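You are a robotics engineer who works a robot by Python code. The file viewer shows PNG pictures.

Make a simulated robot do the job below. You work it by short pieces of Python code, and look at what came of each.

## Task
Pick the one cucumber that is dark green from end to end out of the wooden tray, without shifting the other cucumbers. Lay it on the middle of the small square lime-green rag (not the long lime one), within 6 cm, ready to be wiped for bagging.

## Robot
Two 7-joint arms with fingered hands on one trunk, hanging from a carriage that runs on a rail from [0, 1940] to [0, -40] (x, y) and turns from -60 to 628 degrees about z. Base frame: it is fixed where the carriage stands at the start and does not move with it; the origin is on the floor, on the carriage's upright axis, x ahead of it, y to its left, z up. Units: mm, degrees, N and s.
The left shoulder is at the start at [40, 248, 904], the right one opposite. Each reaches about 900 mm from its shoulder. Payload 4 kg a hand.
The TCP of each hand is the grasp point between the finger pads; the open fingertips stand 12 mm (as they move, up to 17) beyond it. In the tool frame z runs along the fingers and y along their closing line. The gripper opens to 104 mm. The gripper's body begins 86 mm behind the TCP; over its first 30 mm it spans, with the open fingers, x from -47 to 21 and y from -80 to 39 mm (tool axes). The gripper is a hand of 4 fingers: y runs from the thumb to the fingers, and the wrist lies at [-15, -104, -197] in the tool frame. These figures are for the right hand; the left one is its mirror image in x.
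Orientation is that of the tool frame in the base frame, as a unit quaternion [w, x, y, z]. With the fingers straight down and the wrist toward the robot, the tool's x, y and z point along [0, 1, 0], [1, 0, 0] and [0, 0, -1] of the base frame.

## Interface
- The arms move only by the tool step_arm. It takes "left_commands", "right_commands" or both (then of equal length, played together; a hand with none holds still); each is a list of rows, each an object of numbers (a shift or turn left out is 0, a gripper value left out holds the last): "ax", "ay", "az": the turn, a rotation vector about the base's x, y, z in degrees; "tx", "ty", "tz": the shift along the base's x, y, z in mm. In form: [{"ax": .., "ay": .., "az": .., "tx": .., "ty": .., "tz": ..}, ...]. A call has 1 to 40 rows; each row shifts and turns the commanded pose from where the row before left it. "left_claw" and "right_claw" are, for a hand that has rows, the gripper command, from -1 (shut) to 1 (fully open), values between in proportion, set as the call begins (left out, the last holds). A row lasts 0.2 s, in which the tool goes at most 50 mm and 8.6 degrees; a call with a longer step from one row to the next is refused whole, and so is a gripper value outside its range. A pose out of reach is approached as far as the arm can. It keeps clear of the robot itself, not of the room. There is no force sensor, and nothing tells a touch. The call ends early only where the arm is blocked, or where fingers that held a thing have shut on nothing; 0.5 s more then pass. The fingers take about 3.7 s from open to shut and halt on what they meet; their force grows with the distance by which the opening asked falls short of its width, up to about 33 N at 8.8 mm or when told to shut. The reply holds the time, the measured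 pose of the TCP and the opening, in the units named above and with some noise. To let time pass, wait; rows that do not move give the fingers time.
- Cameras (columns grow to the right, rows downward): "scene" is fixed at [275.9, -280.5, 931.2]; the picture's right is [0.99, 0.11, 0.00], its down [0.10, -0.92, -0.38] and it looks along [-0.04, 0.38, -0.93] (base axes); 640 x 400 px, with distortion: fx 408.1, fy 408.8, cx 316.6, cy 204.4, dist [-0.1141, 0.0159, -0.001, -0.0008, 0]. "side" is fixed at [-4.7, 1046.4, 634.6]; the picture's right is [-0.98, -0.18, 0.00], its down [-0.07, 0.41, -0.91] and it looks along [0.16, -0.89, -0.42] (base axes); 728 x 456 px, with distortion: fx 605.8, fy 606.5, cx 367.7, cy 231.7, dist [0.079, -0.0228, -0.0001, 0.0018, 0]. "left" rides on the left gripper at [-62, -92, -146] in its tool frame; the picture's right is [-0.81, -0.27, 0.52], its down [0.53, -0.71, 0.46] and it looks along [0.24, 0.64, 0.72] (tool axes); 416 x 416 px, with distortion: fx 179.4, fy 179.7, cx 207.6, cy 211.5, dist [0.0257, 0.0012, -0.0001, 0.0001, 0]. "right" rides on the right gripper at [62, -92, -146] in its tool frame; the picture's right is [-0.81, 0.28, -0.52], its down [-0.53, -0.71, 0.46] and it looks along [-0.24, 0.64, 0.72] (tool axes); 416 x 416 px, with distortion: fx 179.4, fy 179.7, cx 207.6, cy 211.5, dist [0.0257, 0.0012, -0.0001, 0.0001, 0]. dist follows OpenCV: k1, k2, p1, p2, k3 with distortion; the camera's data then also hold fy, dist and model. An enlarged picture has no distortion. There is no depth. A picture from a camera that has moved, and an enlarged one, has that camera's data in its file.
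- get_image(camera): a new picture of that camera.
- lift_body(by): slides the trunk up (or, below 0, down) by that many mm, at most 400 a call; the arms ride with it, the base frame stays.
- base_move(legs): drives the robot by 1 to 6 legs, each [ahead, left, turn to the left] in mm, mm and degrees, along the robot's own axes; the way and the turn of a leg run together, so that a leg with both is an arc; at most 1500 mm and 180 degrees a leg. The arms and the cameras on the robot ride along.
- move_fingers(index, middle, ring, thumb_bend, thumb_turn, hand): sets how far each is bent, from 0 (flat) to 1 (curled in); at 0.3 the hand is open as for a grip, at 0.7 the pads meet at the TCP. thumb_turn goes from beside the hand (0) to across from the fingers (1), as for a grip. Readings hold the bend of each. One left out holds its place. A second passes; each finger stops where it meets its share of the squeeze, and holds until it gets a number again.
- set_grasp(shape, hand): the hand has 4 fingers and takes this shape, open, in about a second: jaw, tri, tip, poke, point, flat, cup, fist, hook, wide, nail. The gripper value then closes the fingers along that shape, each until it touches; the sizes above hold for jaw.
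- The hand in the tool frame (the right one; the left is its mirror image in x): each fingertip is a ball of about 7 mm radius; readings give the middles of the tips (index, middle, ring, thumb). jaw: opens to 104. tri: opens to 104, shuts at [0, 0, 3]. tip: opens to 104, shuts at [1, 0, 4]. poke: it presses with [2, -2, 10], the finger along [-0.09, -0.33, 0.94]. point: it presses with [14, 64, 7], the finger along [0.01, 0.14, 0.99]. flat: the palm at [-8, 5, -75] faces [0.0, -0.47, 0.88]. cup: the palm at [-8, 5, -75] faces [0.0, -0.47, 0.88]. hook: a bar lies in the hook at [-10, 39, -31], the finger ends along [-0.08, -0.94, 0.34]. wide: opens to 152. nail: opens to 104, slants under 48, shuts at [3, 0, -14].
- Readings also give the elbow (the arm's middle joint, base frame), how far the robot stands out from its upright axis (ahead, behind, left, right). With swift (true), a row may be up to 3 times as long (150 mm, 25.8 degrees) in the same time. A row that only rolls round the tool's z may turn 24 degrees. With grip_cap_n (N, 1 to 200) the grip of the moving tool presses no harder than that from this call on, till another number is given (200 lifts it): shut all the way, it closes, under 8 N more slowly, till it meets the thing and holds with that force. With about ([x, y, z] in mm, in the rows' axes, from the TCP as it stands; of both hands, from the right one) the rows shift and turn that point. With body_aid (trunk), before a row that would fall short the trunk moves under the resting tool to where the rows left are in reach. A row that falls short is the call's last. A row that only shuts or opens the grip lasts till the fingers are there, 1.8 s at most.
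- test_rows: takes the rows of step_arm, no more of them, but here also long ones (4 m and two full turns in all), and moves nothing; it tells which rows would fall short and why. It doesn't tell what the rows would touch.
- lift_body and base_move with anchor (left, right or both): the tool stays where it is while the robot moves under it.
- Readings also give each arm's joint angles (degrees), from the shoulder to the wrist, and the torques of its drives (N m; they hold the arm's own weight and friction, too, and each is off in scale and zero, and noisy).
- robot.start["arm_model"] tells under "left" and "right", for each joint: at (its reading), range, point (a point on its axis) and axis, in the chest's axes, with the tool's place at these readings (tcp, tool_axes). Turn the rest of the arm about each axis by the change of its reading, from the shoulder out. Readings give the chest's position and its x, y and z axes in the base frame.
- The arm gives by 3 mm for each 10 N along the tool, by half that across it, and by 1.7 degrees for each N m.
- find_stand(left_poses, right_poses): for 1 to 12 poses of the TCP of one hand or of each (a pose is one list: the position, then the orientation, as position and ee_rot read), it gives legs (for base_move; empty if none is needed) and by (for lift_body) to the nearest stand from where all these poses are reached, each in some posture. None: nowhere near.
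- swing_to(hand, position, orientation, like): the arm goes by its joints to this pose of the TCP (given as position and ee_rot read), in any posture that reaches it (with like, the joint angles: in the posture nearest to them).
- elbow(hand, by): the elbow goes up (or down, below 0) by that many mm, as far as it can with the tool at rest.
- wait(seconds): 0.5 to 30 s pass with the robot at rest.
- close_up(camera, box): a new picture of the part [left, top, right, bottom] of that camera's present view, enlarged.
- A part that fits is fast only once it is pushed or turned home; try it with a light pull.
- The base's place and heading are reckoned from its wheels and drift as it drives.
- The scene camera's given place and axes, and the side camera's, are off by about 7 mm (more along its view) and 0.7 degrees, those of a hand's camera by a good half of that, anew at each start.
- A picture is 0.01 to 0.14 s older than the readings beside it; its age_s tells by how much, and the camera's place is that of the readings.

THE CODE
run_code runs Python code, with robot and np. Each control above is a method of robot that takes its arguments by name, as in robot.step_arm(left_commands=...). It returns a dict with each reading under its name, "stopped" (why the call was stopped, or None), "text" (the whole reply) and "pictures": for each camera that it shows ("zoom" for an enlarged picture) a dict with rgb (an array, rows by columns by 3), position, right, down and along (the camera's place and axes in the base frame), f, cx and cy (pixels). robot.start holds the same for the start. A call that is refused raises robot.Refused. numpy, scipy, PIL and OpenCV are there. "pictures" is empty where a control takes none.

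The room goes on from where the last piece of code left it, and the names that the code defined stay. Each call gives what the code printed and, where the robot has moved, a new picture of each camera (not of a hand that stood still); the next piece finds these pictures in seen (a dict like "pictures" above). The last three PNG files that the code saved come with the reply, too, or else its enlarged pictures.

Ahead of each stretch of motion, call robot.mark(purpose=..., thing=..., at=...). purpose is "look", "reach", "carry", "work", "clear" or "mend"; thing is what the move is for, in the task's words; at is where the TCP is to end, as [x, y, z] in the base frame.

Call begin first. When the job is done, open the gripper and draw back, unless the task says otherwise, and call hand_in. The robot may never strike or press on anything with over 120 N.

Request:
begin()

```text
The code runs in /workdir/runs/start0.
clock: 0.0
left_position: [428.4, 165.5, 293.3]
left_ee_rot: [0.0, 0.707, 0.708, 0.0]
left_opening: 103.8
left_shape: jaw
left_bend: [0.3, 0.3, 0.3, 0.3, 0.97]
left_fingertips: [[-6.1, 58.6, 2.5], [10.7, 58.6, 4.1], [27.0, 60.1, 0.5], [-0.5, -59.1, 1.9]]
left_joint angles: [2.1, 30.6, -45.5, 94.1, -8.7, -49.7, 58.3]
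left_joint torques: [9.59, 3.02, 5.65, 8.18, -0.38, 0.51, 0.07]
left_elbow: [71.9, 395.7, 616.4]
right_position: [366.5, -129.6, 303.2]
right_ee_rot: [0.0, 0.707, 0.707, 0.0]
right_opening: 103.8
right_shape: jaw
right_bend: [0.3, 0.3, 0.3, 0.3, 0.97]
right_fingertips: [[6.1, 58.1, 2.7], [-11.3, 58.8, 3.9], [-28.6, 58.9, -0.4], [-0.5, -58.7, 1.8]]
right_joint angles: [-15.8, 18.4, -31.9, 102.4, -19.5, -50.6, 46.2]
right_joint torques: [3.54, 0.31, 0.87, 7.45, -0.42, 0.53, 0.02]
right_elbow: [-20.8, -336.6, 597.5]
trunk travel left (down, up): [-26.0, 737.0]
robot x, y, heading: [-1.2, -0.4, 0.1]
stands out: [505.0, 94.0, 477.0, 410.0]
chest position: [0.9, -1.7, 904.7]
chest axes: [[1.0, 0.0, 0.0], [0.0, 1.0, 0.0], [0.0, 0.0, 1.0]]
at 0 s; pictures: scene, right, left, side
```

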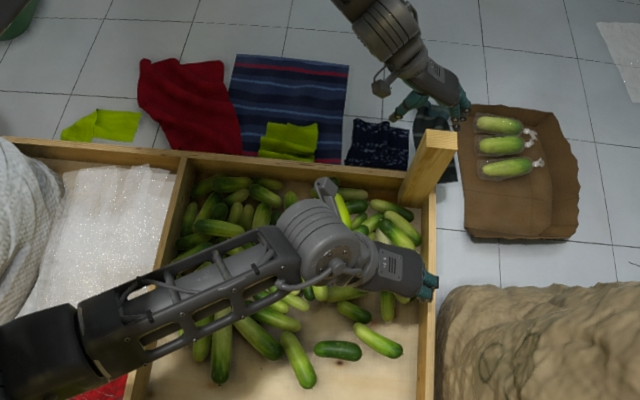

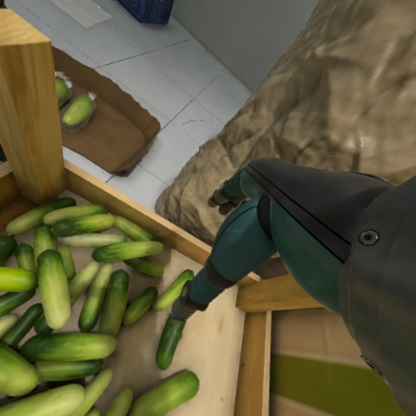

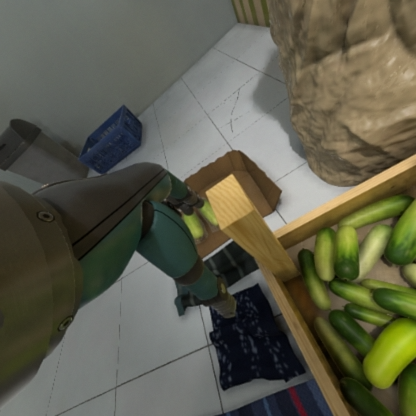

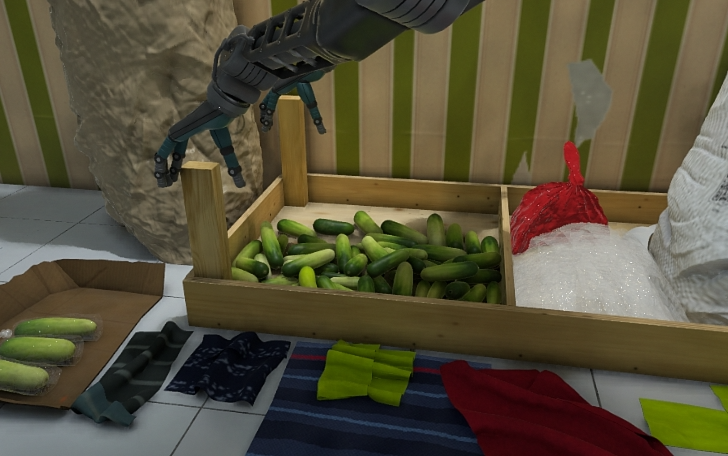

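```python
from PIL import Image
import cv2
S=robot.start
print(S.keys())
for k,p in S['pictures'].items(): print(k,{a:b for a,b in p.items() if a!='rgb'})
def cu(cam,box,name):
    r=robot.close_up(camera=cam,box=box)
    p=r['pictures']['zoom']
    Image.fromarray(p['rgb']).save(name+'.png')
    print(name,p['rgb'].shape,{a:b for a,b in p.items() if a!='rgb'})
    return p
z1=cu('scene',[260,280,440,400],'z1')
z2=cu('scene',[220,90,360,190],'z2')
z3=cu('right',[110,260,250,400],'z3')
print(S['arm_model'])
```

```text
dict_keys(['stopped', 'text', 'clock', 'left_position', 'left_ee_rot', 'left_opening', 'left_shape', 'left_bend', 'left_fingertips', 'left_joint angles', 'left_joint torques', 'left_elbow', 'right_position', 'right_ee_rot', 'right_opening', 'right_shape', 'right_bend', 'right_fingertips', 'right_joint angles', 'right_joint torques', 'right_elbow', 'trunk travel left (down, up)', 'robot x, y, heading', 'stands out', 'chest position', 'chest axes', 'pictures', 'arm_model'])
scene {'position': array([ 275.9, -280.5,  931.2]), 'right': array([0.9944, 0.1061, 0.    ]), 'down': array([ 0.0982, -0.9208, -0.3774]), 'along': array([-0.04  ,  0.3752, -0.9261]), 'f': 408.1, 'cx': 316.6, 'cy': 204.4, 'fy': 408.8, 'dist': array([-0.1141,  0.0159, -0.001 , -0.0008,  0.    ]), 'model': 'radial', 'age_s': 0.091}
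right {'position': array([274. , -67.8, 449.2]), 'right': array([ 0.2758, -0.8106,  0.5165]), 'down': array([-0.7133, -0.5329, -0.4553]), 'along': array([ 0.6443, -0.2429, -0.7252]), 'f': 179.4, 'cx': 207.6, 'cy': 211.5, 'fy': 179.7, 'dist': array([ 0.0257,  0.0012, -0.0001,  0.0001,  0.    ]), 'model': 'radial', 'age_s': 0.026}
left {'position': array([337. , 104.5, 440.3]), 'right': array([-0.2758, -0.8094, -0.5185]), 'down': array([-0.7136,  0.5337, -0.4537]), 'along': array([ 0.644 ,  0.2449, -0.7248]), 'f': 179.4, 'cx': 207.6, 'cy': 211.5, 'fy': 179.7, 'dist': array([ 0.0257,  0.0012, -0.0001,  0.0001,  0.    ]), 'model': 'radial', 'age_s': 0.03}
side {'position': array([  -4.7, 1046.4,  634.6]), 'right': array([-0.9838, -0.1791,  0.    ]), 'down': array([-0.075 ,  0.4118, -0.9082]), 'along': array([ 0.1627, -0.8935, -0.4186]), 'f': 605.8, 'cx': 367.7, 'cy': 231.7, 'fy': 606.5, 'dist': array([ 0.079 , -0.0228, -0.0001,  0.0018,  0.    ]), 'model': 'radial', 'age_s': 0.053}
z1 (397, 640, 3) {'position': array([ 275.9, -280.5,  931.2]), 'right': array([0.9944, 0.1061, 0.    ]), 'down': array([ 0.0982, -0.9208, -0.3774]), 'along': array([-0.04  ,  0.3752, -0.9261]), 'f': 1270.2, 'cx': 210.4, 'cy': -236.3, 'age_s': 0.091}
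z2 (397, 640, 3) {'position': array([ 275.9, -280.5,  931.2]), 'right': array([0.9944, 0.1061, 0.    ]), 'down': array([ 0.0982, -0.9208, -0.3774]), 'along': array([-0.04  ,  0.3752, -0.9261]), 'f': 1595.4, 'cx': 425.7, 'cy': 452.9, 'age_s': 0.091}
z3 (416, 416, 3) {'position': array([274. , -67.8, 449.2]), 'right': array([ 0.2758, -0.8106,  0.5165]), 'down': array([-0.7133, -0.5329, -0.4553]), 'along': array([ 0.6443, -0.2429, -0.7252]), 'f': 537.1, 'cx': 289.4, 'cy': -137.9, 'age_s': 0.026}
{'left': {'at': [2.09, 30.61, -45.48, 94.05, -8.72, -49.69, 58.26], 'range': [[-66.0, 170.0], [-23.0, 147.0], [-147.0, 147.0], [2.0, 144.0], [-164.0, 164.0], [-115.0, 115.0], [-172.0, 172.0]], 'point': [[40.0, 176.5, 0.0], [40.0, 248.3, 0.0], [43.0, 297.8, -83.7], [72.1, 394.6, -289.4], [154.5, 336.0, -347.6], [324.2, 181.1, -413.5], [357.3, 181.1, -457.4]], 'axis': [[0.0, -1.0, 0.0], [0.9993, 0.0, 0.0364], [-0.0314, -0.5092, 0.8601], [-0.6995, -0.6035, -0.3828], [-0.71, 0.648, 0.2756], [-0.679, -0.5261, -0.512], [-0.6017, -0.0007, 0.7987]], 'slides': [False, False, False, False, False, False, False], 'tcp': [428.6, 166.2, -610.7], 'tool_axes': [[-0.0004, 1.0, 0.0005], [1.0, 0.0004, -0.0001], [-0.0001, 0.0005, -1.0]]}, 'right': {'at': [-15.76, 18.41, -31.92, 102.42, -19.52, -50.58, 46.2], 'range': [[-66.0, 170.0], [-23.0, 147.0], [-147.0, 147.0], [2.0, 144.0], [-164.0, 164.0], [-115.0, 115.0], [-172.0, 172.0]], 'point': [[40.0, -176.5, 0.0], [40.0, -248.3, 0.0], [14.9, -279.0, -88.9], [-19.9, -335.3, -308.3], [68.4, -278.7, -359.2], [261.8, -145.4, -403.6], [294.9, -145.4, -447.5]], 'axis': [[0.0, -1.0, 0.0], [-0.9624, 0.0, 0.2716], [-0.2577, -0.3159, -0.9131], [0.5817, -0.8053, 0.1144], [0.8089, 0.5579, -0.1856], [0.5769, -0.692, 0.434], [0.6014, 0.0003, -0.7989]], 'slides': [False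, False, False, False, False, False, False], 'tcp': [366.1, -130.3, -600.9], 'tool_axes': [[-0.0004, 1.0, 0.0001], [1.0, 0.0004, -0.0005], [-0.0005, 0.0001, -1.0]]}}
at 0 s; pictures: z1.png, z2.png, z3.png
```

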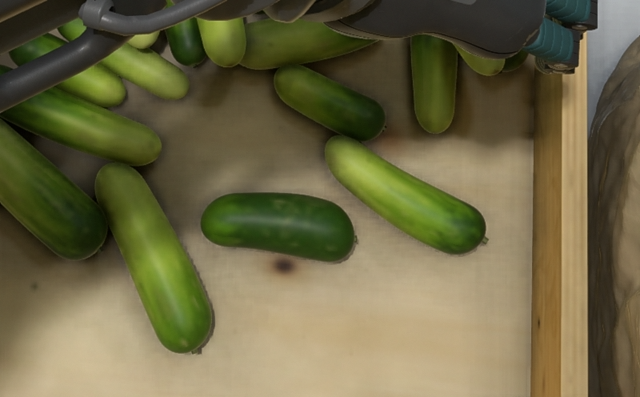

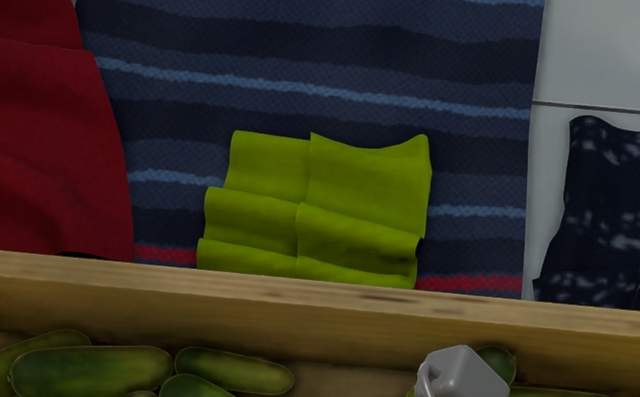

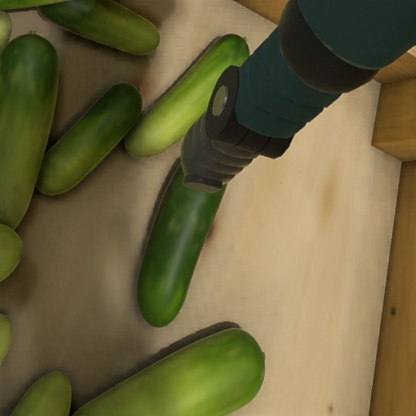

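```python
z4=cu('side',[220,190,400,310],'z4')
z5=cu('side',[350,190,520,310],'z5')
z6=cu('side',[290,320,450,420],'z6')
```

```text
z4 (453, 728, 3) {'position': array([  -4.7, 1046.4,  634.6]), 'right': array([-0.9838, -0.1791,  0.    ]), 'down': array([-0.075 ,  0.4118, -0.9082]), 'along': array([ 0.1627, -0.8935, -0.4186]), 'f': 2295.4, 'cx': 581.6, 'cy': 157.5, 'age_s': 0.053}
z5 (453, 728, 3) {'position': array([  -4.7, 1046.4,  634.6]), 'right': array([-0.9838, -0.1791,  0.    ]), 'down': array([-0.075 ,  0.4118, -0.9082]), 'along': array([ 0.1627, -0.8935, -0.4186]), 'f': 2293.8, 'cx': 110.8, 'cy': 157.6, 'age_s': 0.053}
z6 (453, 728, 3) {'position': array([  -4.7, 1046.4,  634.6]), 'right': array([-0.9838, -0.1791,  0.    ]), 'down': array([-0.075 ,  0.4118, -0.9082]), 'along': array([ 0.1627, -0.8935, -0.4186]), 'f': 2765.6, 'cx': 353.8, 'cy': -400.4, 'age_s': 0.053}
at 0 s; pictures: z4.png, z5.png, z6.png
```

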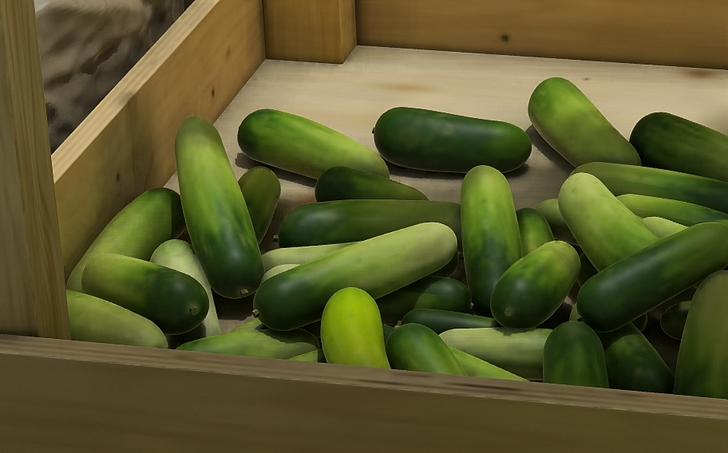

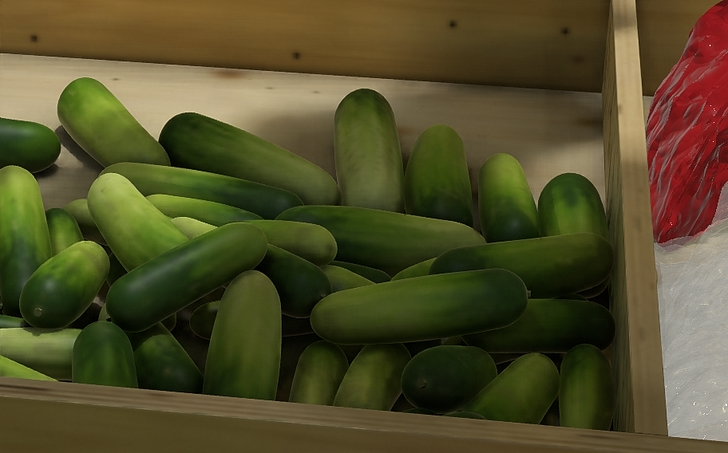

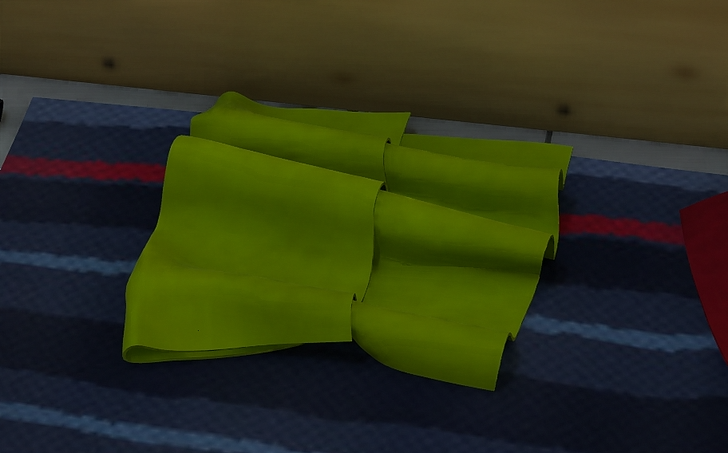

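```python
def ray(p,uv):
    fy=p.get('fy',p['f'])
    if 'dist' in p:
        K=np.array([[p['f'],0,p['cx']],[0,fy,p['cy']],[0,0,1.]])
        x,y=cv2.undistortPoints(np.array([[uv]],float),K,np.array(p['dist'],float))[0,0]
    else:
        x=(uv[0]-p['cx'])/p['f'];y=(uv[1]-p['cy'])/fy
    d=x*np.array(p['right'])+y*np.array(p['down'])+np.array(p['along'])
    return np.array(p['position'],float),d/np.linalg.norm(d)
def tri(*obs):
    A=np.zeros((3,3));b=np.zeros(3);R=[ray(p,uv) for p,uv in obs]
    for o,d in R:
        M=np.eye(3)-np.outer(d,d);A+=M;b+=M@o
    X=np.linalg.solve(A,b)
    return X.round(1),[round(float(np.linalg.norm(np.cross(X-o,d))),1) for o,d in R]
def onz(p,uv,z):
    o,d=ray(p,uv);return (o+d*(z-o[2])/d[2]).round(1)
def proj(p,X):
    v=np.array(X,float)-p['position']
    x=v@p['right']/(v@p['along']);y=v@p['down']/(v@p['along'])
    if 'dist' in p:
        k1,k2,p1,p2,k3=p['dist'];r2=x*x+y*y;s=1+k1*r2+k2*r2*r2
        x,y=x*s+2*p1*x*y+p2*(r2+2*x*x),y*s+p1*(r2+2*y*y)+2*p2*x*y
    return np.array([p['cx']+p['f']*x,p['cy']+p.get('fy',p['f'])*y])
P=S['pictures']
print('cuc tip +x',tri((z1,(357,240)),(z4,(373,131))))
print('cuc mid',tri((z1,(279,224)),(z4,(452,141)),(z3,(182,240))))
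print('cuc mid',tri((z1,(279,224)),(z4,(452,141))))
print('cuc end -x',tri((z1,(201,221)),(z4,(532,149)),(z3,(155,322))))
print('neighbor tip',tri((z1,(487,240)),(z4,(240,128))))
print('knot', onz(z1,(284,265),15))
print('tray floor corner', tri((z3,(372,146)),(z4,(266,59))), tri((z3,(400,162)),(z4,(343,63))))
# rag
print('rag corner -x +y',tri((z2,(233,131)),(z6,(496,390))))
print('rag corner +x +y',tri((z2,(426,135)),(z6,(125,358))))
print('rag seam',tri((z2,(311,132)),(z6,(352,341))))
print('rag seam ridge',tri((z2,(301,203)),(z6,(383,182))))
print('rag -x ridge',tri((z2,(207,187)),(z6,(552,235))))
print('rag -x ridge2',tri((z2,(199,239)),(z6,(561,170))))
for uv in [(572,146),(410,113),(230,95),(192,120)]: print(uv,onz(z6,uv,5))
# post
print('post top',tri((P['scene'],(427,130)),(P['side'],(215,169))),tri((P['scene'],(457,132)),(P['side'],(181,168))))
for uv in [(201,221),(357,240),(279,193),(279,252),(325,150),(400,222),(450,253),(213,320),(140,175),(180,245)]: print(uv,onz(z1,uv,35))
```

```text
cuc tip +x (array([ 367.7, -245.6,   36.8]), [1.7, 1.7])
cuc mid (array([ 311.8, -237.2,   35.4]), [6.6, 2.3, 7.9])
cuc mid (array([ 315.3, -241.2,   35.9]), [2.1, 2.1])
cuc end -x (array([ 263.1, -240.3,   32.2]), [4.7, 3.1, 5.8])
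neighbor tip (array([ 453.1, -236.5,   36.2]), [1.7, 1.7])
knot [ 323.9 -265.2   15. ]
tray floor corner (array([ 449.2, -373.4,   25.9]), [27.2, 27.2]) (array([ 433.4, -427.9,    4.1]), [4.9, 4.9])
rag corner -x +y (array([ 79.6, 317.1,   4.6]), [0.1, 0.1])
rag corner +x +y (array([208.6, 326.1,   6.2]), [2.9, 2.9])
rag seam (array([131.9, 314.5,  15.3]), [2.7, 2.7])
rag seam ridge (array([134. , 248.8,  32.3]), [4.0, 4.0])
rag -x ridge (array([ 70.8, 258.8,  25.3]), [2.8, 2.8])
rag -x ridge2 (array([ 71.9, 219.9,  24.7]), [2.7, 2.7])
(572, 146) [ 69.3 176.5   5. ]
(410, 113) [133.4 166.4   5. ]
(230, 95) [204.7 167.2   5. ]
(192, 120) [215.5 186.1   5. ]
post top (array([427.2, 136.5, 304.2]), [5.7, 5.7]) (array([484.4, 140.2, 303.2]), [4.2, 4.2])
(201, 221) [ 265.8 -244.3   35. ]
(357, 240) [ 369.6 -245.1   35. ]
(279, 193) [ 315.8 -221.2   35. ]
(279, 252) [ 319. -258.   35.]
(325, 150) [ 344.4 -190.3   35. ]
(400, 222) [ 397.3 -230.9   35. ]
(450, 253) [ 431.  -246.6   35. ]
(213, 320) [ 280.  -303.4   35. ]
(140, 175) [ 221.8 -219.7   35. ]
(180, 245) [ 253.6 -260.6   35. ]
at 0 s; pictures: none, as the robot has not moved
```

```python
from scipy.spatial.transform import Rotation as Rot
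R0=np.array([[0,1,0],[1,0,0],[0,0,-1.]]).T
def Rz(a): return Rot.from_euler('z',a,degrees=True).as_matrix()
def Rx(a): return Rot.from_euler('x',a,degrees=True).as_matrix()
def Ry(a): return Rot.from_euler('y',a,degrees=True).as_matrix()
def quat(R):
    q=Rot.from_matrix(R).as_quat();return [float(q[3]),float(q[0]),float(q[1]),float(q[2])]
def q2R(q): return Rot.from_quat([q[1],q[2],q[3],q[0]]).as_matrix()
for hand in ['right','left']:
  for yaw in [90,-90]:
    for pos in [[316,-241,36],[140,245,30]]:
        try:
            r=robot.find_stand(**{hand+'_poses':[pos+quat(Rz(yaw)@R0),[pos[0],pos[1],160]+quat(Rz(yaw)@R0)]})
            print(hand,yaw,pos,r['text'])
        except Exception as e: print(hand,yaw,pos,e)
for k in ['scene','side']:
    Image.fromarray(P[k]['rgb']).resize((P[k]['rgb'].shape[1]*2,P[k]['rgb'].shape[0]*2),Image.LANCZOS).save(k+'2.png')
```

```text
right 90 [316, -241, 36] legs: None
by: None
right 90 [140, 245, 30] legs: None
by: None
right -90 [316, -241, 36] legs: None
by: None
right -90 [140, 245, 30] legs: None
by: None
left 90 [316, -241, 36] legs: None
by: None
left 90 [140, 245, 30] legs: None
by: None
left -90 [316, -241, 36] legs: None
by: None
left -90 [140, 245, 30] legs: None
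by: None
at 0 s; pictures: scene, side, scene2.png, side2.png
```

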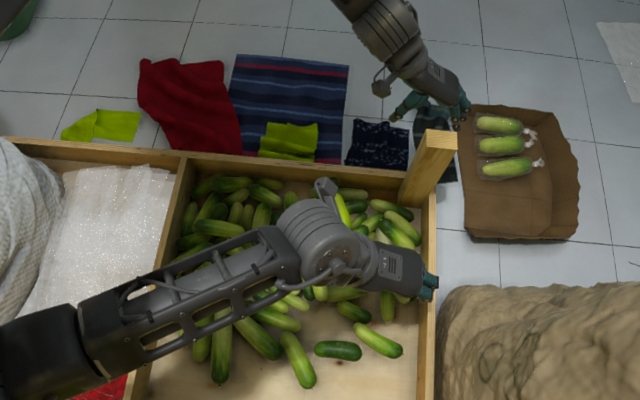

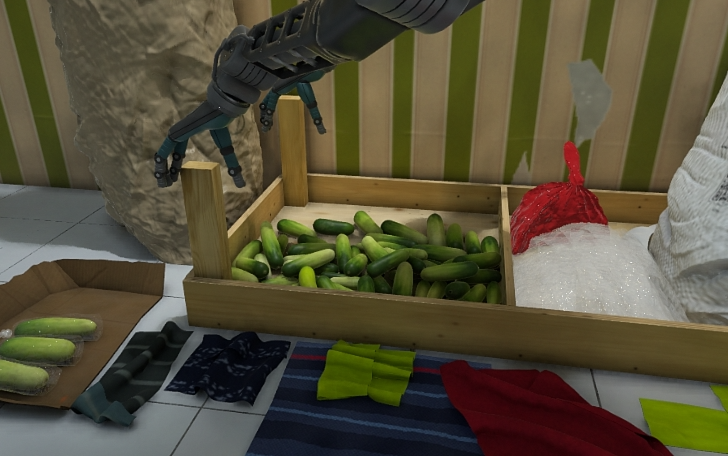

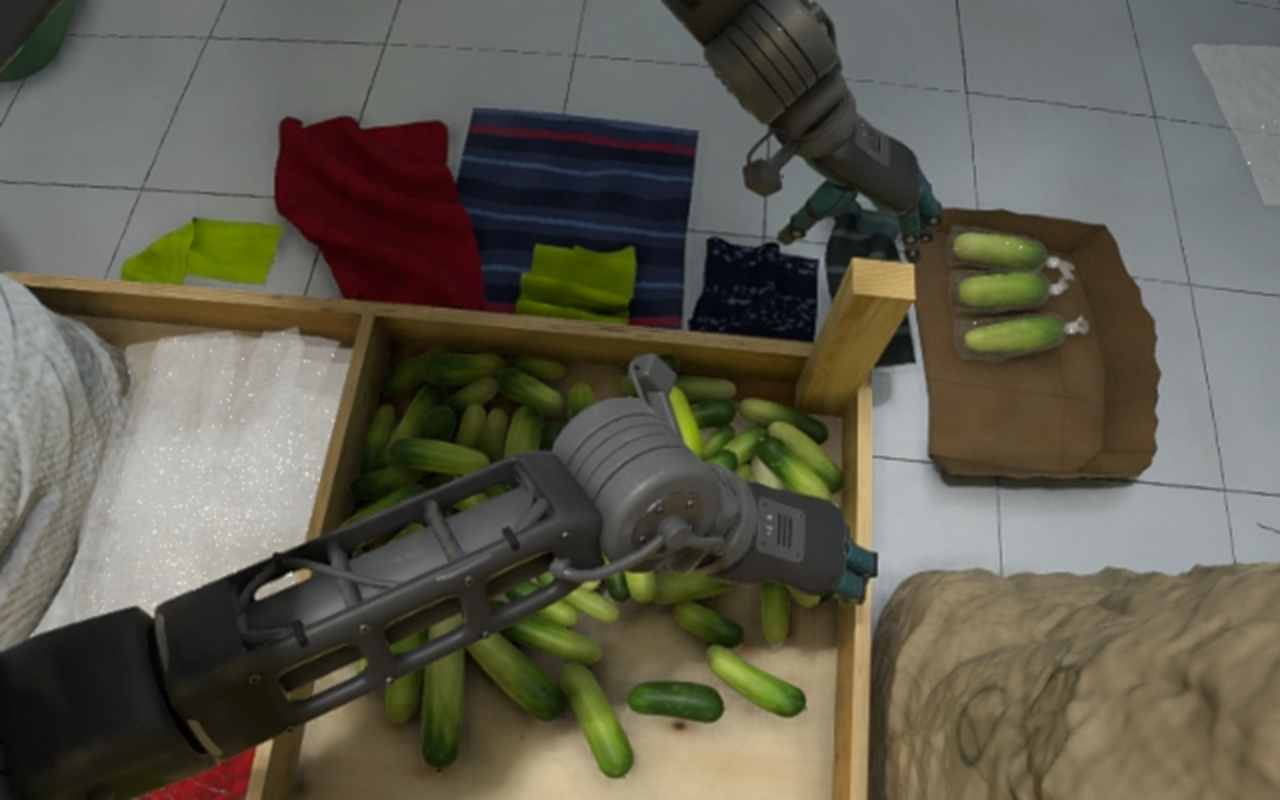

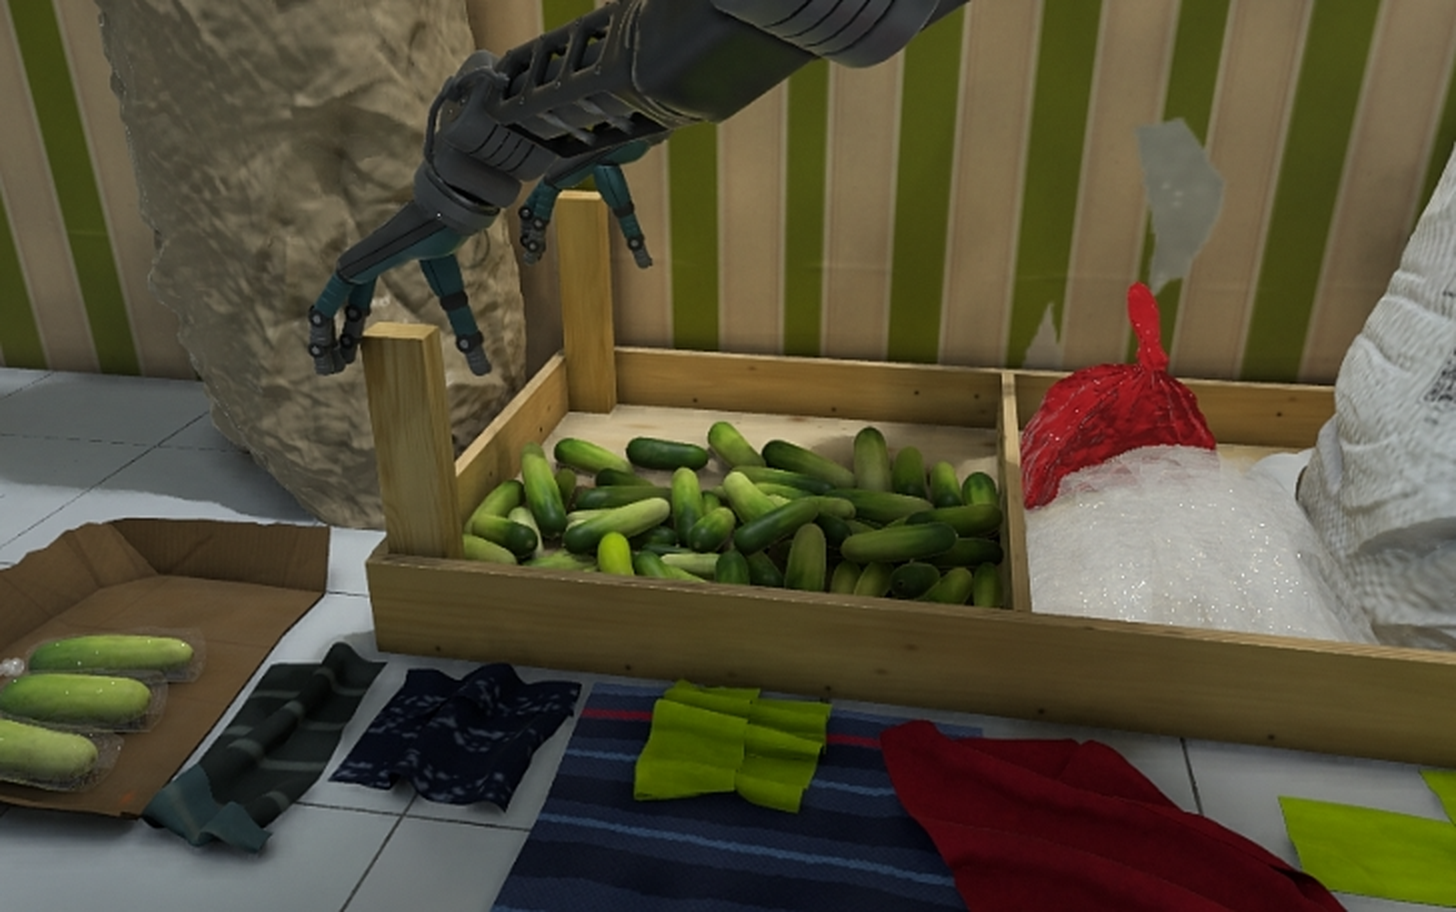

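```python
AM=S['arm_model']
def fk(hand,q):
    m=AM[hand];T=np.eye(4);pts=[];axs=[]
    for i in range(7):
        p=np.array(m['point'][i]);a=np.array(m['axis'][i]);a=a/np.linalg.norm(a)
        pts.append(T[:3,:3]@p+T[:3,3]);axs.append(T[:3,:3]@a)
        R=Rot.from_rotvec(a*np.radians(q[i]-m['at'][i])).as_matrix()
        Ti=np.eye(4);Ti[:3,:3]=R;Ti[:3,3]=p-R@p;T=T@Ti
    return T[:3,:3]@np.array(m['tcp'])+T[:3,3],T[:3,:3]@np.array(m['tool_axes']).T,np.array(pts),np.array(axs)
for e in [2,10,15,20,25,30,40,50,60]:
    q=list(AM['right']['at']);q[3]=e
    _,_,pts,_=fk('right',q);print(e,np.linalg.norm(pts[5]-pts[1]).round(1))
for hand in ['right','left']:
  for yaw in [90,-90]:
   for tilt in [15,28]:
    for pos in [[316,-241,36],[140,245,30]]:
        R=Rz(yaw)@R0@Rx(tilt)
        w=R@np.array([-15 if hand=='right' else 15,-104,-197])
        r=robot.find_stand(**{hand+'_poses':[pos+quat(R)]})
        print(hand,yaw,tilt,pos,(w+pos).round(),r['text'].replace('\n',' '))
```

```text
2 676.9
10 678.7
15 678.2
20 676.4
25 673.3
30 668.9
40 656.3
50 638.7
60 616.3
right 90 15 [316, -241, 36] [ 331. -290.  253.] legs: None by: None
right 90 15 [140, 245, 30] [155. 196. 247.] legs: None by: None
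right 90 28 [316, -241, 36] [ 331. -240.  259.] legs: None by: None
right 90 28 [140, 245, 30] [155. 246. 253.] legs: None by: None
right -90 15 [316, -241, 36] [ 301. -192.  253.] legs: None by: None
right -90 15 [140, 245, 30] [125. 294. 247.] legs: None by: None
right -90 28 [316, -241, 36] [ 301. -242.  259.] legs: None by: None
right -90 28 [140, 245, 30] [125. 244. 253.] legs: None by: None
left 90 15 [316, -241, 36] [ 301. -290.  253.] legs: None by: None
left 90 15 [140, 245, 30] [125. 196. 247.] legs: None by: None
left 90 28 [316, -241, 36] [ 301. -240.  259.] legs: None by: None
left 90 28 [140, 245, 30] [125. 246. 253.] legs: None by: None
left -90 15 [316, -241, 36] [ 331. -192.  253.] legs: None by: None
left -90 15 [140, 245, 30] [155. 294. 247.] legs: None by: None
left -90 28 [316, -241, 36] [ 331. -242.  259.] legs: None by: None
left -90 28 [140, 245, 30] [155. 244. 253.] legs: None by: None
at 0 s; pictures: scene, side
```

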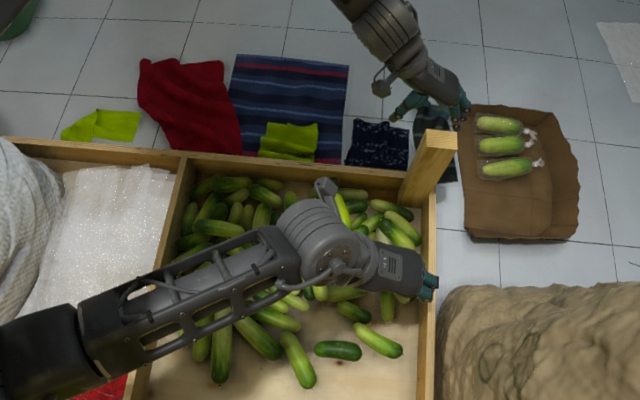

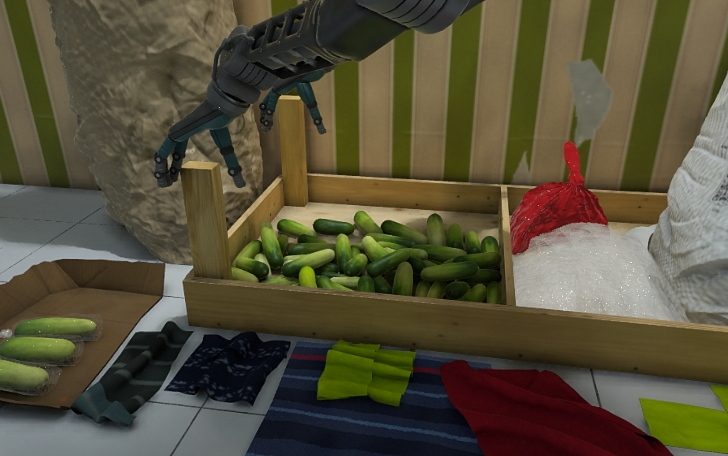

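```python
def rows_between(p0,Ra,p1,Rb,n):
    rv=Rot.from_matrix(Rb@Ra.T).as_rotvec(degrees=True)/n;d=(np.array(p1,float)-np.array(p0,float))/n
    return [dict(ax=rv[0],ay=rv[1],az=rv[2],tx=d[0],ty=d[1],tz=d[2]) for _ in range(n)]
p0=np.array(S['right_position'])
for yaw,pos in [(0,[316,-241,36]),(0,[200,-241,36]),(0,[150,-241,36]),(90,[316,-241,36]),(-90,[316,-241,36]),(90,[140,-150,36])]:
    R=Rz(yaw)@R0
    rows=rows_between(p0,R0,[pos[0],pos[1],216],R,12)+rows_between([pos[0],pos[1],216],R,pos,R,18)
    r=robot.test_rows(right_commands=rows);print(yaw,pos,r['text'],'\n')
for z in [200,150,100,80,60,50,40]:
    for yaw in [0,90,-90]:
        r=robot.find_stand(right_poses=[[316,-241,z]+quat(Rz(yaw)@R0)]);print(z,yaw,r['text'].replace('\n',' '))
```

```text
0 [316, -241, 36] right hand would fall short: row 29, 30 (row 29: the arm is stretched; short by 4.0 mm and 0.0 degrees; no clear posture reaches the last pose from here; with body_aid the robot looks for a place from which the rows are in reach)
right fingertips at the last pose, as now bent (base frame): [[374.0, -236.0, 33.0], [375.0, -253.0, 32.0], [375.0, -270.0, 36.0], [257.0, -242.0, 34.0]] 

0 [200, -241, 36] every row is in reach
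right fingertips at the last pose, as now bent (base frame): [[257.0, -236.0, 33.0], [258.0, -253.0, 32.0], [258.0, -270.0, 36.0], [140.0, -242.0, 34.0]] 

0 [150, -241, 36] every row is in reach
right fingertips at the last pose, as now bent (base frame): [[208.0, -236.0, 33.0], [209.0, -253.0, 32.0], [209.0, -270.0, 36.0], [91.0, -242.0, 34.0]] 

90 [316, -241, 36] right hand would fall short: row 24, 25, 26, 27, 28, 29, 30 (row 24: the arm is stretched; short by 5.0 mm and 0.0 degrees; no clear posture reaches the last pose from here; with body_aid the robot looks for a place from which the rows are in reach)
right fingertips at the last pose, as now bent (base frame): [[310.0, -184.0, 33.0], [327.0, -183.0, 32.0], [344.0, -183.0, 36.0], [316.0, -301.0, 34.0]] 

-90 [316, -241, 36] right hand would fall short: row 26, 27, 28, 29, 30 (row 26: the arm is stretched; short by 10.0 mm and 0.0 degrees; no clear posture reaches the last pose from here; with body_aid the robot looks for a place from which the rows are in reach)
right fingertips at the last pose, as now bent (base frame): [[322.0, -300.0, 33.0], [305.0, -301.0, 32.0], [288.0, -301.0, 36.0], [316.0, -183.0, 34.0]] 

90 [140, -150, 36] every row is in reach
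right fingertips at the last pose, as now bent (base frame): [[133.0, -93.0, 33.0], [150.0, -92.0, 32.0], [167.0, -92.0, 36.0], [139.0, -210.0, 34.0]] 

200 0 legs: [] by: 0.0
200 90 legs: [[0.0, -36.6, 0.0], [0.0, 0.0, 30.0]] by: 0.0
200 -90 legs: [[0.0, 0.0, 15.0]] by: 0.0
150 0 legs: [[0.0, 0.0, 15.0]] by: 0.0
150 90 legs: [[0.0, -36.6, 0.0], [0.0, 0.0, 30.0]] by: 0.0
150 -90 legs: [[0.0, 0.0, 30.0]] by: 0.0
100 0 legs: [[0.0, 0.0, 15.0]] by: 0.0
100 90 legs: [[0.0, -36.6, 0.0], [0.0, 0.0, 30.0]] by: 0.0
100 -90 legs: [[0.0, 0.0, 30.0]] by: 0.0
80 0 legs: [[0.0, 0.0, 15.0]] by: 0.0
80 90 legs: None by: None
80 -90 legs: [[0.0, 74.8, 0.0], [0.0, 0.0, 30.0]] by: 0.0
60 0 legs: None by: None
60 90 legs: None by: None
60 -90 legs: None by: None
50 0 legs: None by: None
50 90 legs: None by: None
50 -90 legs: None by: None
40 0 legs: None by: None
40 90 legs: None by: None
40 -90 legs: None by: None
at 0 s; pictures: scene, side
```

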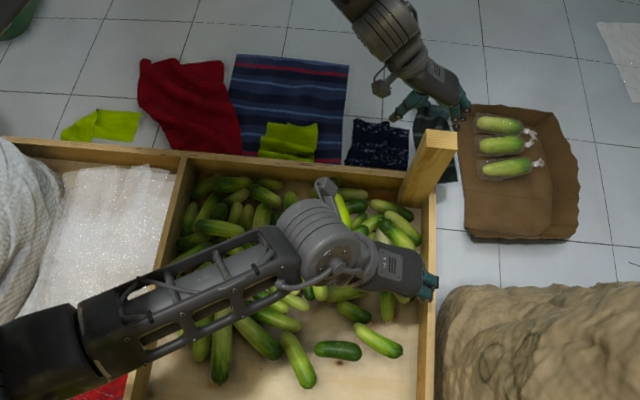

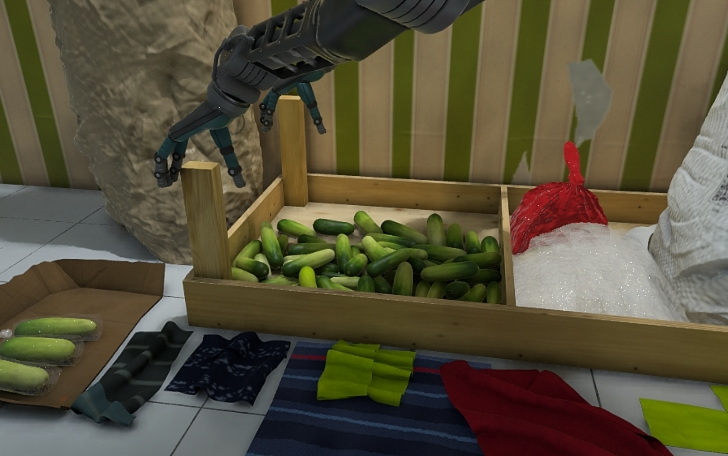

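```python
sd=P['side'];sc=P['scene']
print('wall foot',onz(sd,(0,184),0),onz(sd,(98,189),0))
print('tray front foot',onz(sd,(189,325),0),onz(sd,(700,380),0))
print('tray front top corner',tri((sd,(183,281)),(sc,(436,173))), 'divider top',tri((sd,(510,306)),(sc,(184,157))))
print('tray back floor',onz(z4,(266,59),16),onz(z4,(356,45),16),onz(z4,(720,68),16))
print('tile x', onz(sd,(202,407),0), onz(sc,(382,113),0))
def ortho(p,z,x0,x1,y0,y1,s=3):
    xs=np.arange(x0,x1,1/s);ys=np.arange(y1,y0,-1/s)
    X,Y=np.meshgrid(xs,ys);pts=np.stack([X.ravel(),Y.ravel(),np.full(X.size,z)],1)
    uv=proj(p,pts).astype(np.float32)
    im=cv2.remap(np.ascontiguousarray(p['rgb']),uv[0].reshape(X.shape),uv[1].reshape(X.shape),cv2.INTER_CUBIC)
    f=lambda x,y:(int((x-x0)*s),int((y1-y)*s))
    for x in range(int(np.ceil(x0/20)*20),x1,20):
        cv2.line(im,f(x,y0),f(x,y0+4),(255,255,255));cv2.putText(im,str(x),f(x-5,y0+6),0,0.4,(255,255,255))
    for y in range(int(np.ceil(y0/20)*20),y1,20):
        cv2.line(im,f(x0,y),f(x0+4,y),(255,255,255));cv2.putText(im,str(y),f(x0+5,y-1),0,0.4,(255,255,255))
    return im,f
im,f=ortho(z1,35,200,460,-340,-130)
for x,y in [(294,-202),(311,-202),(328,-202),(300,-277)]: cv2.circle(im,f(x,y),24,(255,0,0),1)
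Image.fromarray(im).save('o1.png')
im,f=ortho(z3,35,200,460,-340,-130)
for x,y in [(294,-202),(311,-202),(328,-202),(300,-277)]: cv2.circle(im,f(x,y),24,(255,0,0),1)
Image.fromarray(im).save('o2.png')
z7=cu('side',[140,90,340,200],'z7')
im=z7['rgb'].copy()
def tips(r,h): return np.array(r[h+'_position'])+np.array(r[h+'_fingertips'])@q2R(r[h+'_ee_rot']).T
def drawtips(im,p,r,h):
    for t in tips(r,h):
        u=proj(p,t);rad=7*p['f']/((t-p['position'])@p['along'])
        cv2.circle(im,(int(round(u[0])),int(round(u[1]))),int(round(rad)),(255,0,0),1)
for h in ['left','right']: drawtips(im,z7,S,h)
Image.fromarray(im).save('z7.png')
```

```text
wall foot [1364.5 -443.2    0. ] [1067.3 -459.     0. ]
tray front foot [495.8 160.4   0. ] [-384.9  156.     0. ]
tray front top corner (array([500.1, 162.1,  96. ]), [5.5, 5.5]) divider top (array([-82.6, 144.4,  95.5]), [0.5, 0.5])
tray back floor [ 486.1 -398.2   16. ] [ 430.3 -435.4   16. ] [ 166.9 -439.4   16. ]
tile x [376.8 366.1   0. ] [385.1 383.7   0. ]
z7 (453, 728, 3) {'position': array([  -4.7, 1046.4,  634.6]), 'right': array([-0.9838, -0.1791,  0.    ]), 'down': array([-0.075 ,  0.4118, -0.9082]), 'along': array([ 0.1627, -0.8935, -0.4186]), 'f': 2225.7, 'cx': 829.4, 'cy': 543.1, 'age_s': 0.053}
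at 0 s; pictures: o1.png, o2.png, z7.png
```

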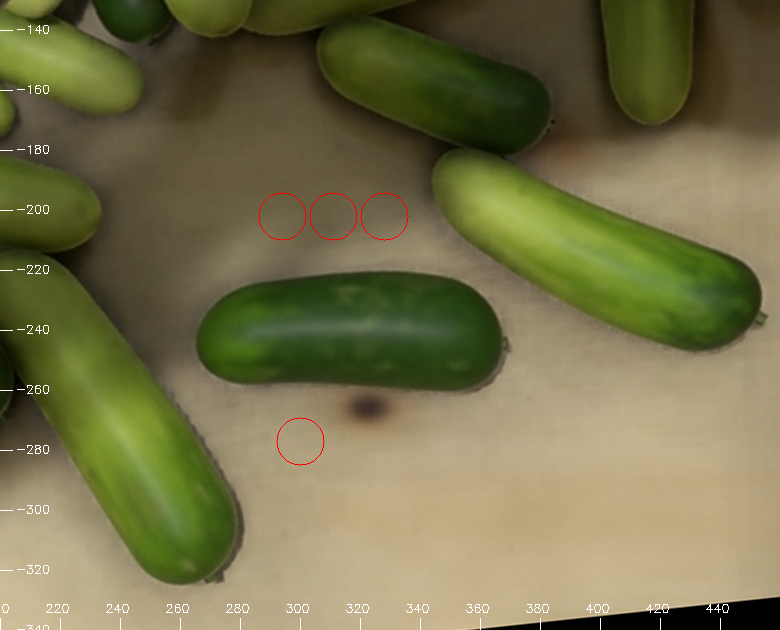

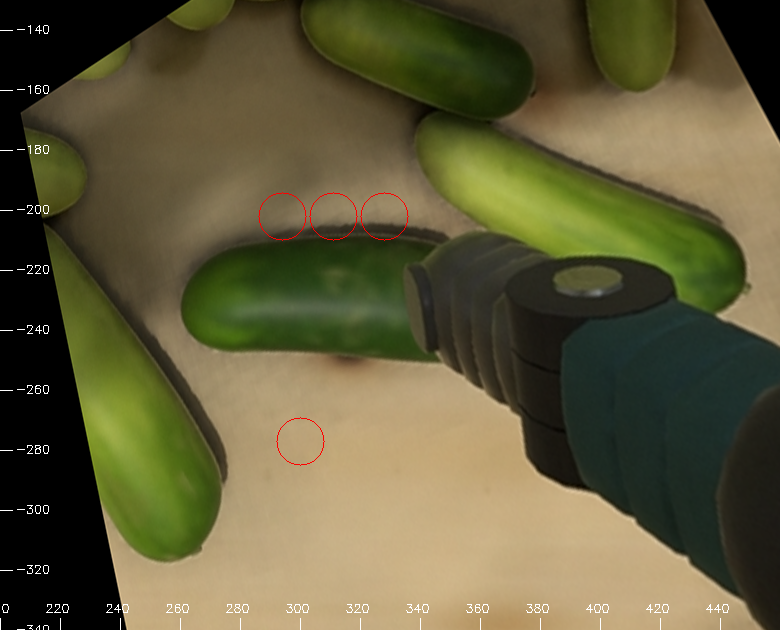

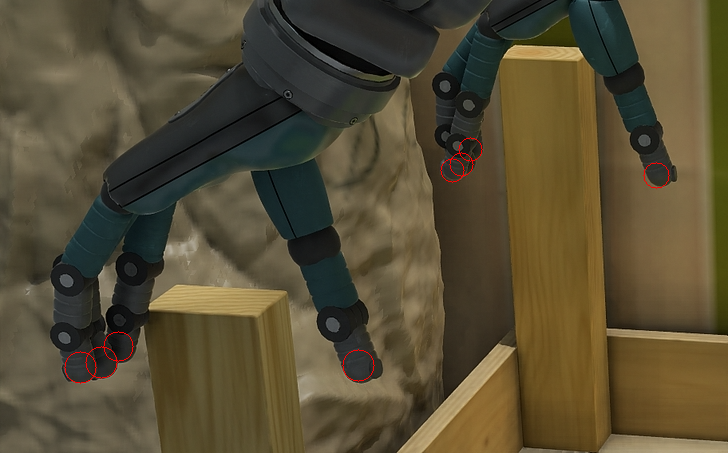

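```python
def ease(n,flat=0.5):
    t=(np.arange(n)+.5)/n;r=(1-flat)/2
    w=np.minimum(1,np.minimum(t,1-t)/r);return w/w.sum()
def smooth(p0,Ra,p1,Rb,n,flat=0.5):
    rv=Rot.from_matrix(Rb@Ra.T).as_rotvec(degrees=True);d=np.array(p1,float)-np.array(p0,float)
    return [dict(ax=float(rv[0]*w),ay=float(rv[1]*w),az=float(rv[2]*w),tx=float(d[0]*w),ty=float(d[1]*w),tz=float(d[2]*w)) for w in ease(n,flat)]
Rg=Rz(-90)@R0
pre=np.array([317,-231,140.])
rows=smooth(p0,R0,pre,Rg,15)
# the later carriage turn and descent, as seen from the chest
pa=Rz(-35)@pre
t=robot.test_rows(right_commands=rows+rows_between(pre,Rg,pa,Rz(-35)@Rg,10)+rows_between(pa,Rg,[pa[0],pa[1],33+26],Rg,8))
print(t['text'])
def show(r):
    for k in ['stopped','clock','right_position','right_ee_rot','right_opening','right_fingertips','right_bend','right_joint angles','right_joint torques','right_elbow','left_position','robot x, y, heading','stands out','chest position','trunk travel left (down, up)']: print(k,r.get(k))
if 'every row is in reach' in t['text']:
    robot.mark(purpose='reach',thing='dark green cucumber',at=pre.tolist())
    r=robot.step_arm(right_commands=rows,right_claw=0.22);show(r)
```

```text
every row is in reach
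right fingertips at the last pose, as now bent (base frame): [[98.0, -423.0, 56.0], [84.0, -414.0, 55.0], [70.0, -404.0, 59.0], [160.0, -323.0, 57.0]]
stopped None
clock 3.4
right_position [315.6, -231.7, 141.3]
right_ee_rot [-0.002, 1.0, 0.0, 0.001]
right_opening 62.7
right_fingertips [[6.4, 38.0, 3.7], [-12.0, 38.7, 3.4], [-27.3, 38.9, 0.1], [-0.4, -39.7, 3.1]]
right_bend [0.46, 0.46, 0.46, 0.46, 1.0]
right_joint angles [0.5, 1.2, -27.3, 51.8, -32.6, -73.3, 132.9]
right_joint torques [5.95, -1.28, -0.31, 5.32, -0.53, -0.37, -0.02]
right_elbow [67.9, -242.3, 578.3]
left_position [428.4, 165.9, 293.3]
robot x, y, heading [-1.2, -0.4, 0.1]
stands out [505.0, 94.0, 477.0, 314.0]
chest position [0.9, -1.5, 904.6]
trunk travel left (down, up) [-26.0, 737.0]
at 3 s; pictures: scene, right, side
```

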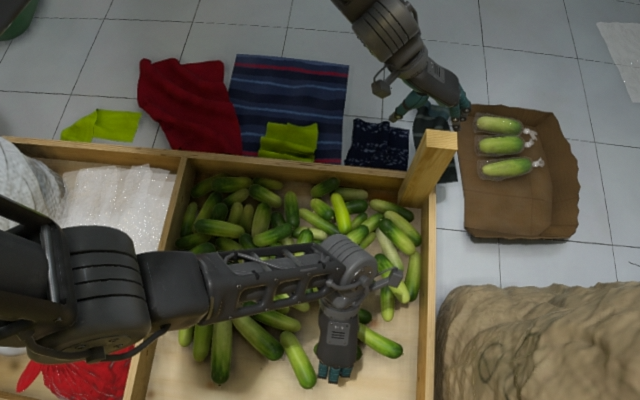

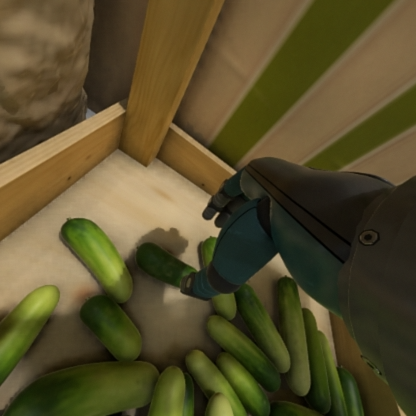

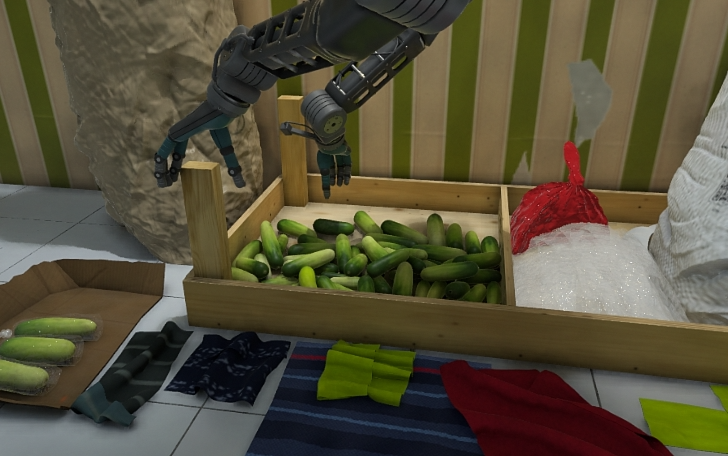

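```python
r1=r;seen1=dict(seen)
a1=cu('scene',[165,160,435,300],'a1')
a2=cu('right',[90,170,270,350],'a2')
a3=cu('side',[270,160,400,250],'a3')
for p,n in [(a2,'a2'),(a3,'a3')]:
    im=p['rgb'].copy();drawtips(im,p,r1,'right')
    if n=='a2': im=cv2.resize(im,None,fx=2,fy=2,interpolation=cv2.INTER_CUBIC)
    Image.fromarray(im).save(n+'.png')
```

```text
a1 (397, 640, 3) {'position': array([ 275.9, -280.5,  931.2]), 'right': array([0.9944, 0.1061, 0.    ]), 'down': array([ 0.0982, -0.9208, -0.3774]), 'along': array([-0.04  ,  0.3752, -0.9261]), 'f': 948.0, 'cx': 360.1, 'cy': 137.1, 'age_s': 0.094}
a2 (416, 416, 3) {'position': array([ 377.1, -139. ,  286.7]), 'right': array([-0.8115, -0.2752,  0.5154]), 'down': array([-0.5306,  0.7165, -0.4529]), 'along': array([-0.2446, -0.641 , -0.7275]), 'f': 418.6, 'cx': 270.9, 'cy': 97.3, 'age_s': 0.03}
a3 (453, 728, 3) {'position': array([  -4.7, 1046.4,  634.6]), 'right': array([-0.9838, -0.1791,  0.    ]), 'down': array([-0.075 ,  0.4118, -0.9082]), 'along': array([ 0.1627, -0.8935, -0.4186]), 'f': 3059.1, 'cx': 528.8, 'cy': 361.2, 'age_s': 0.056}
at 3 s; pictures: a1.png, a2.png, a3.png
```

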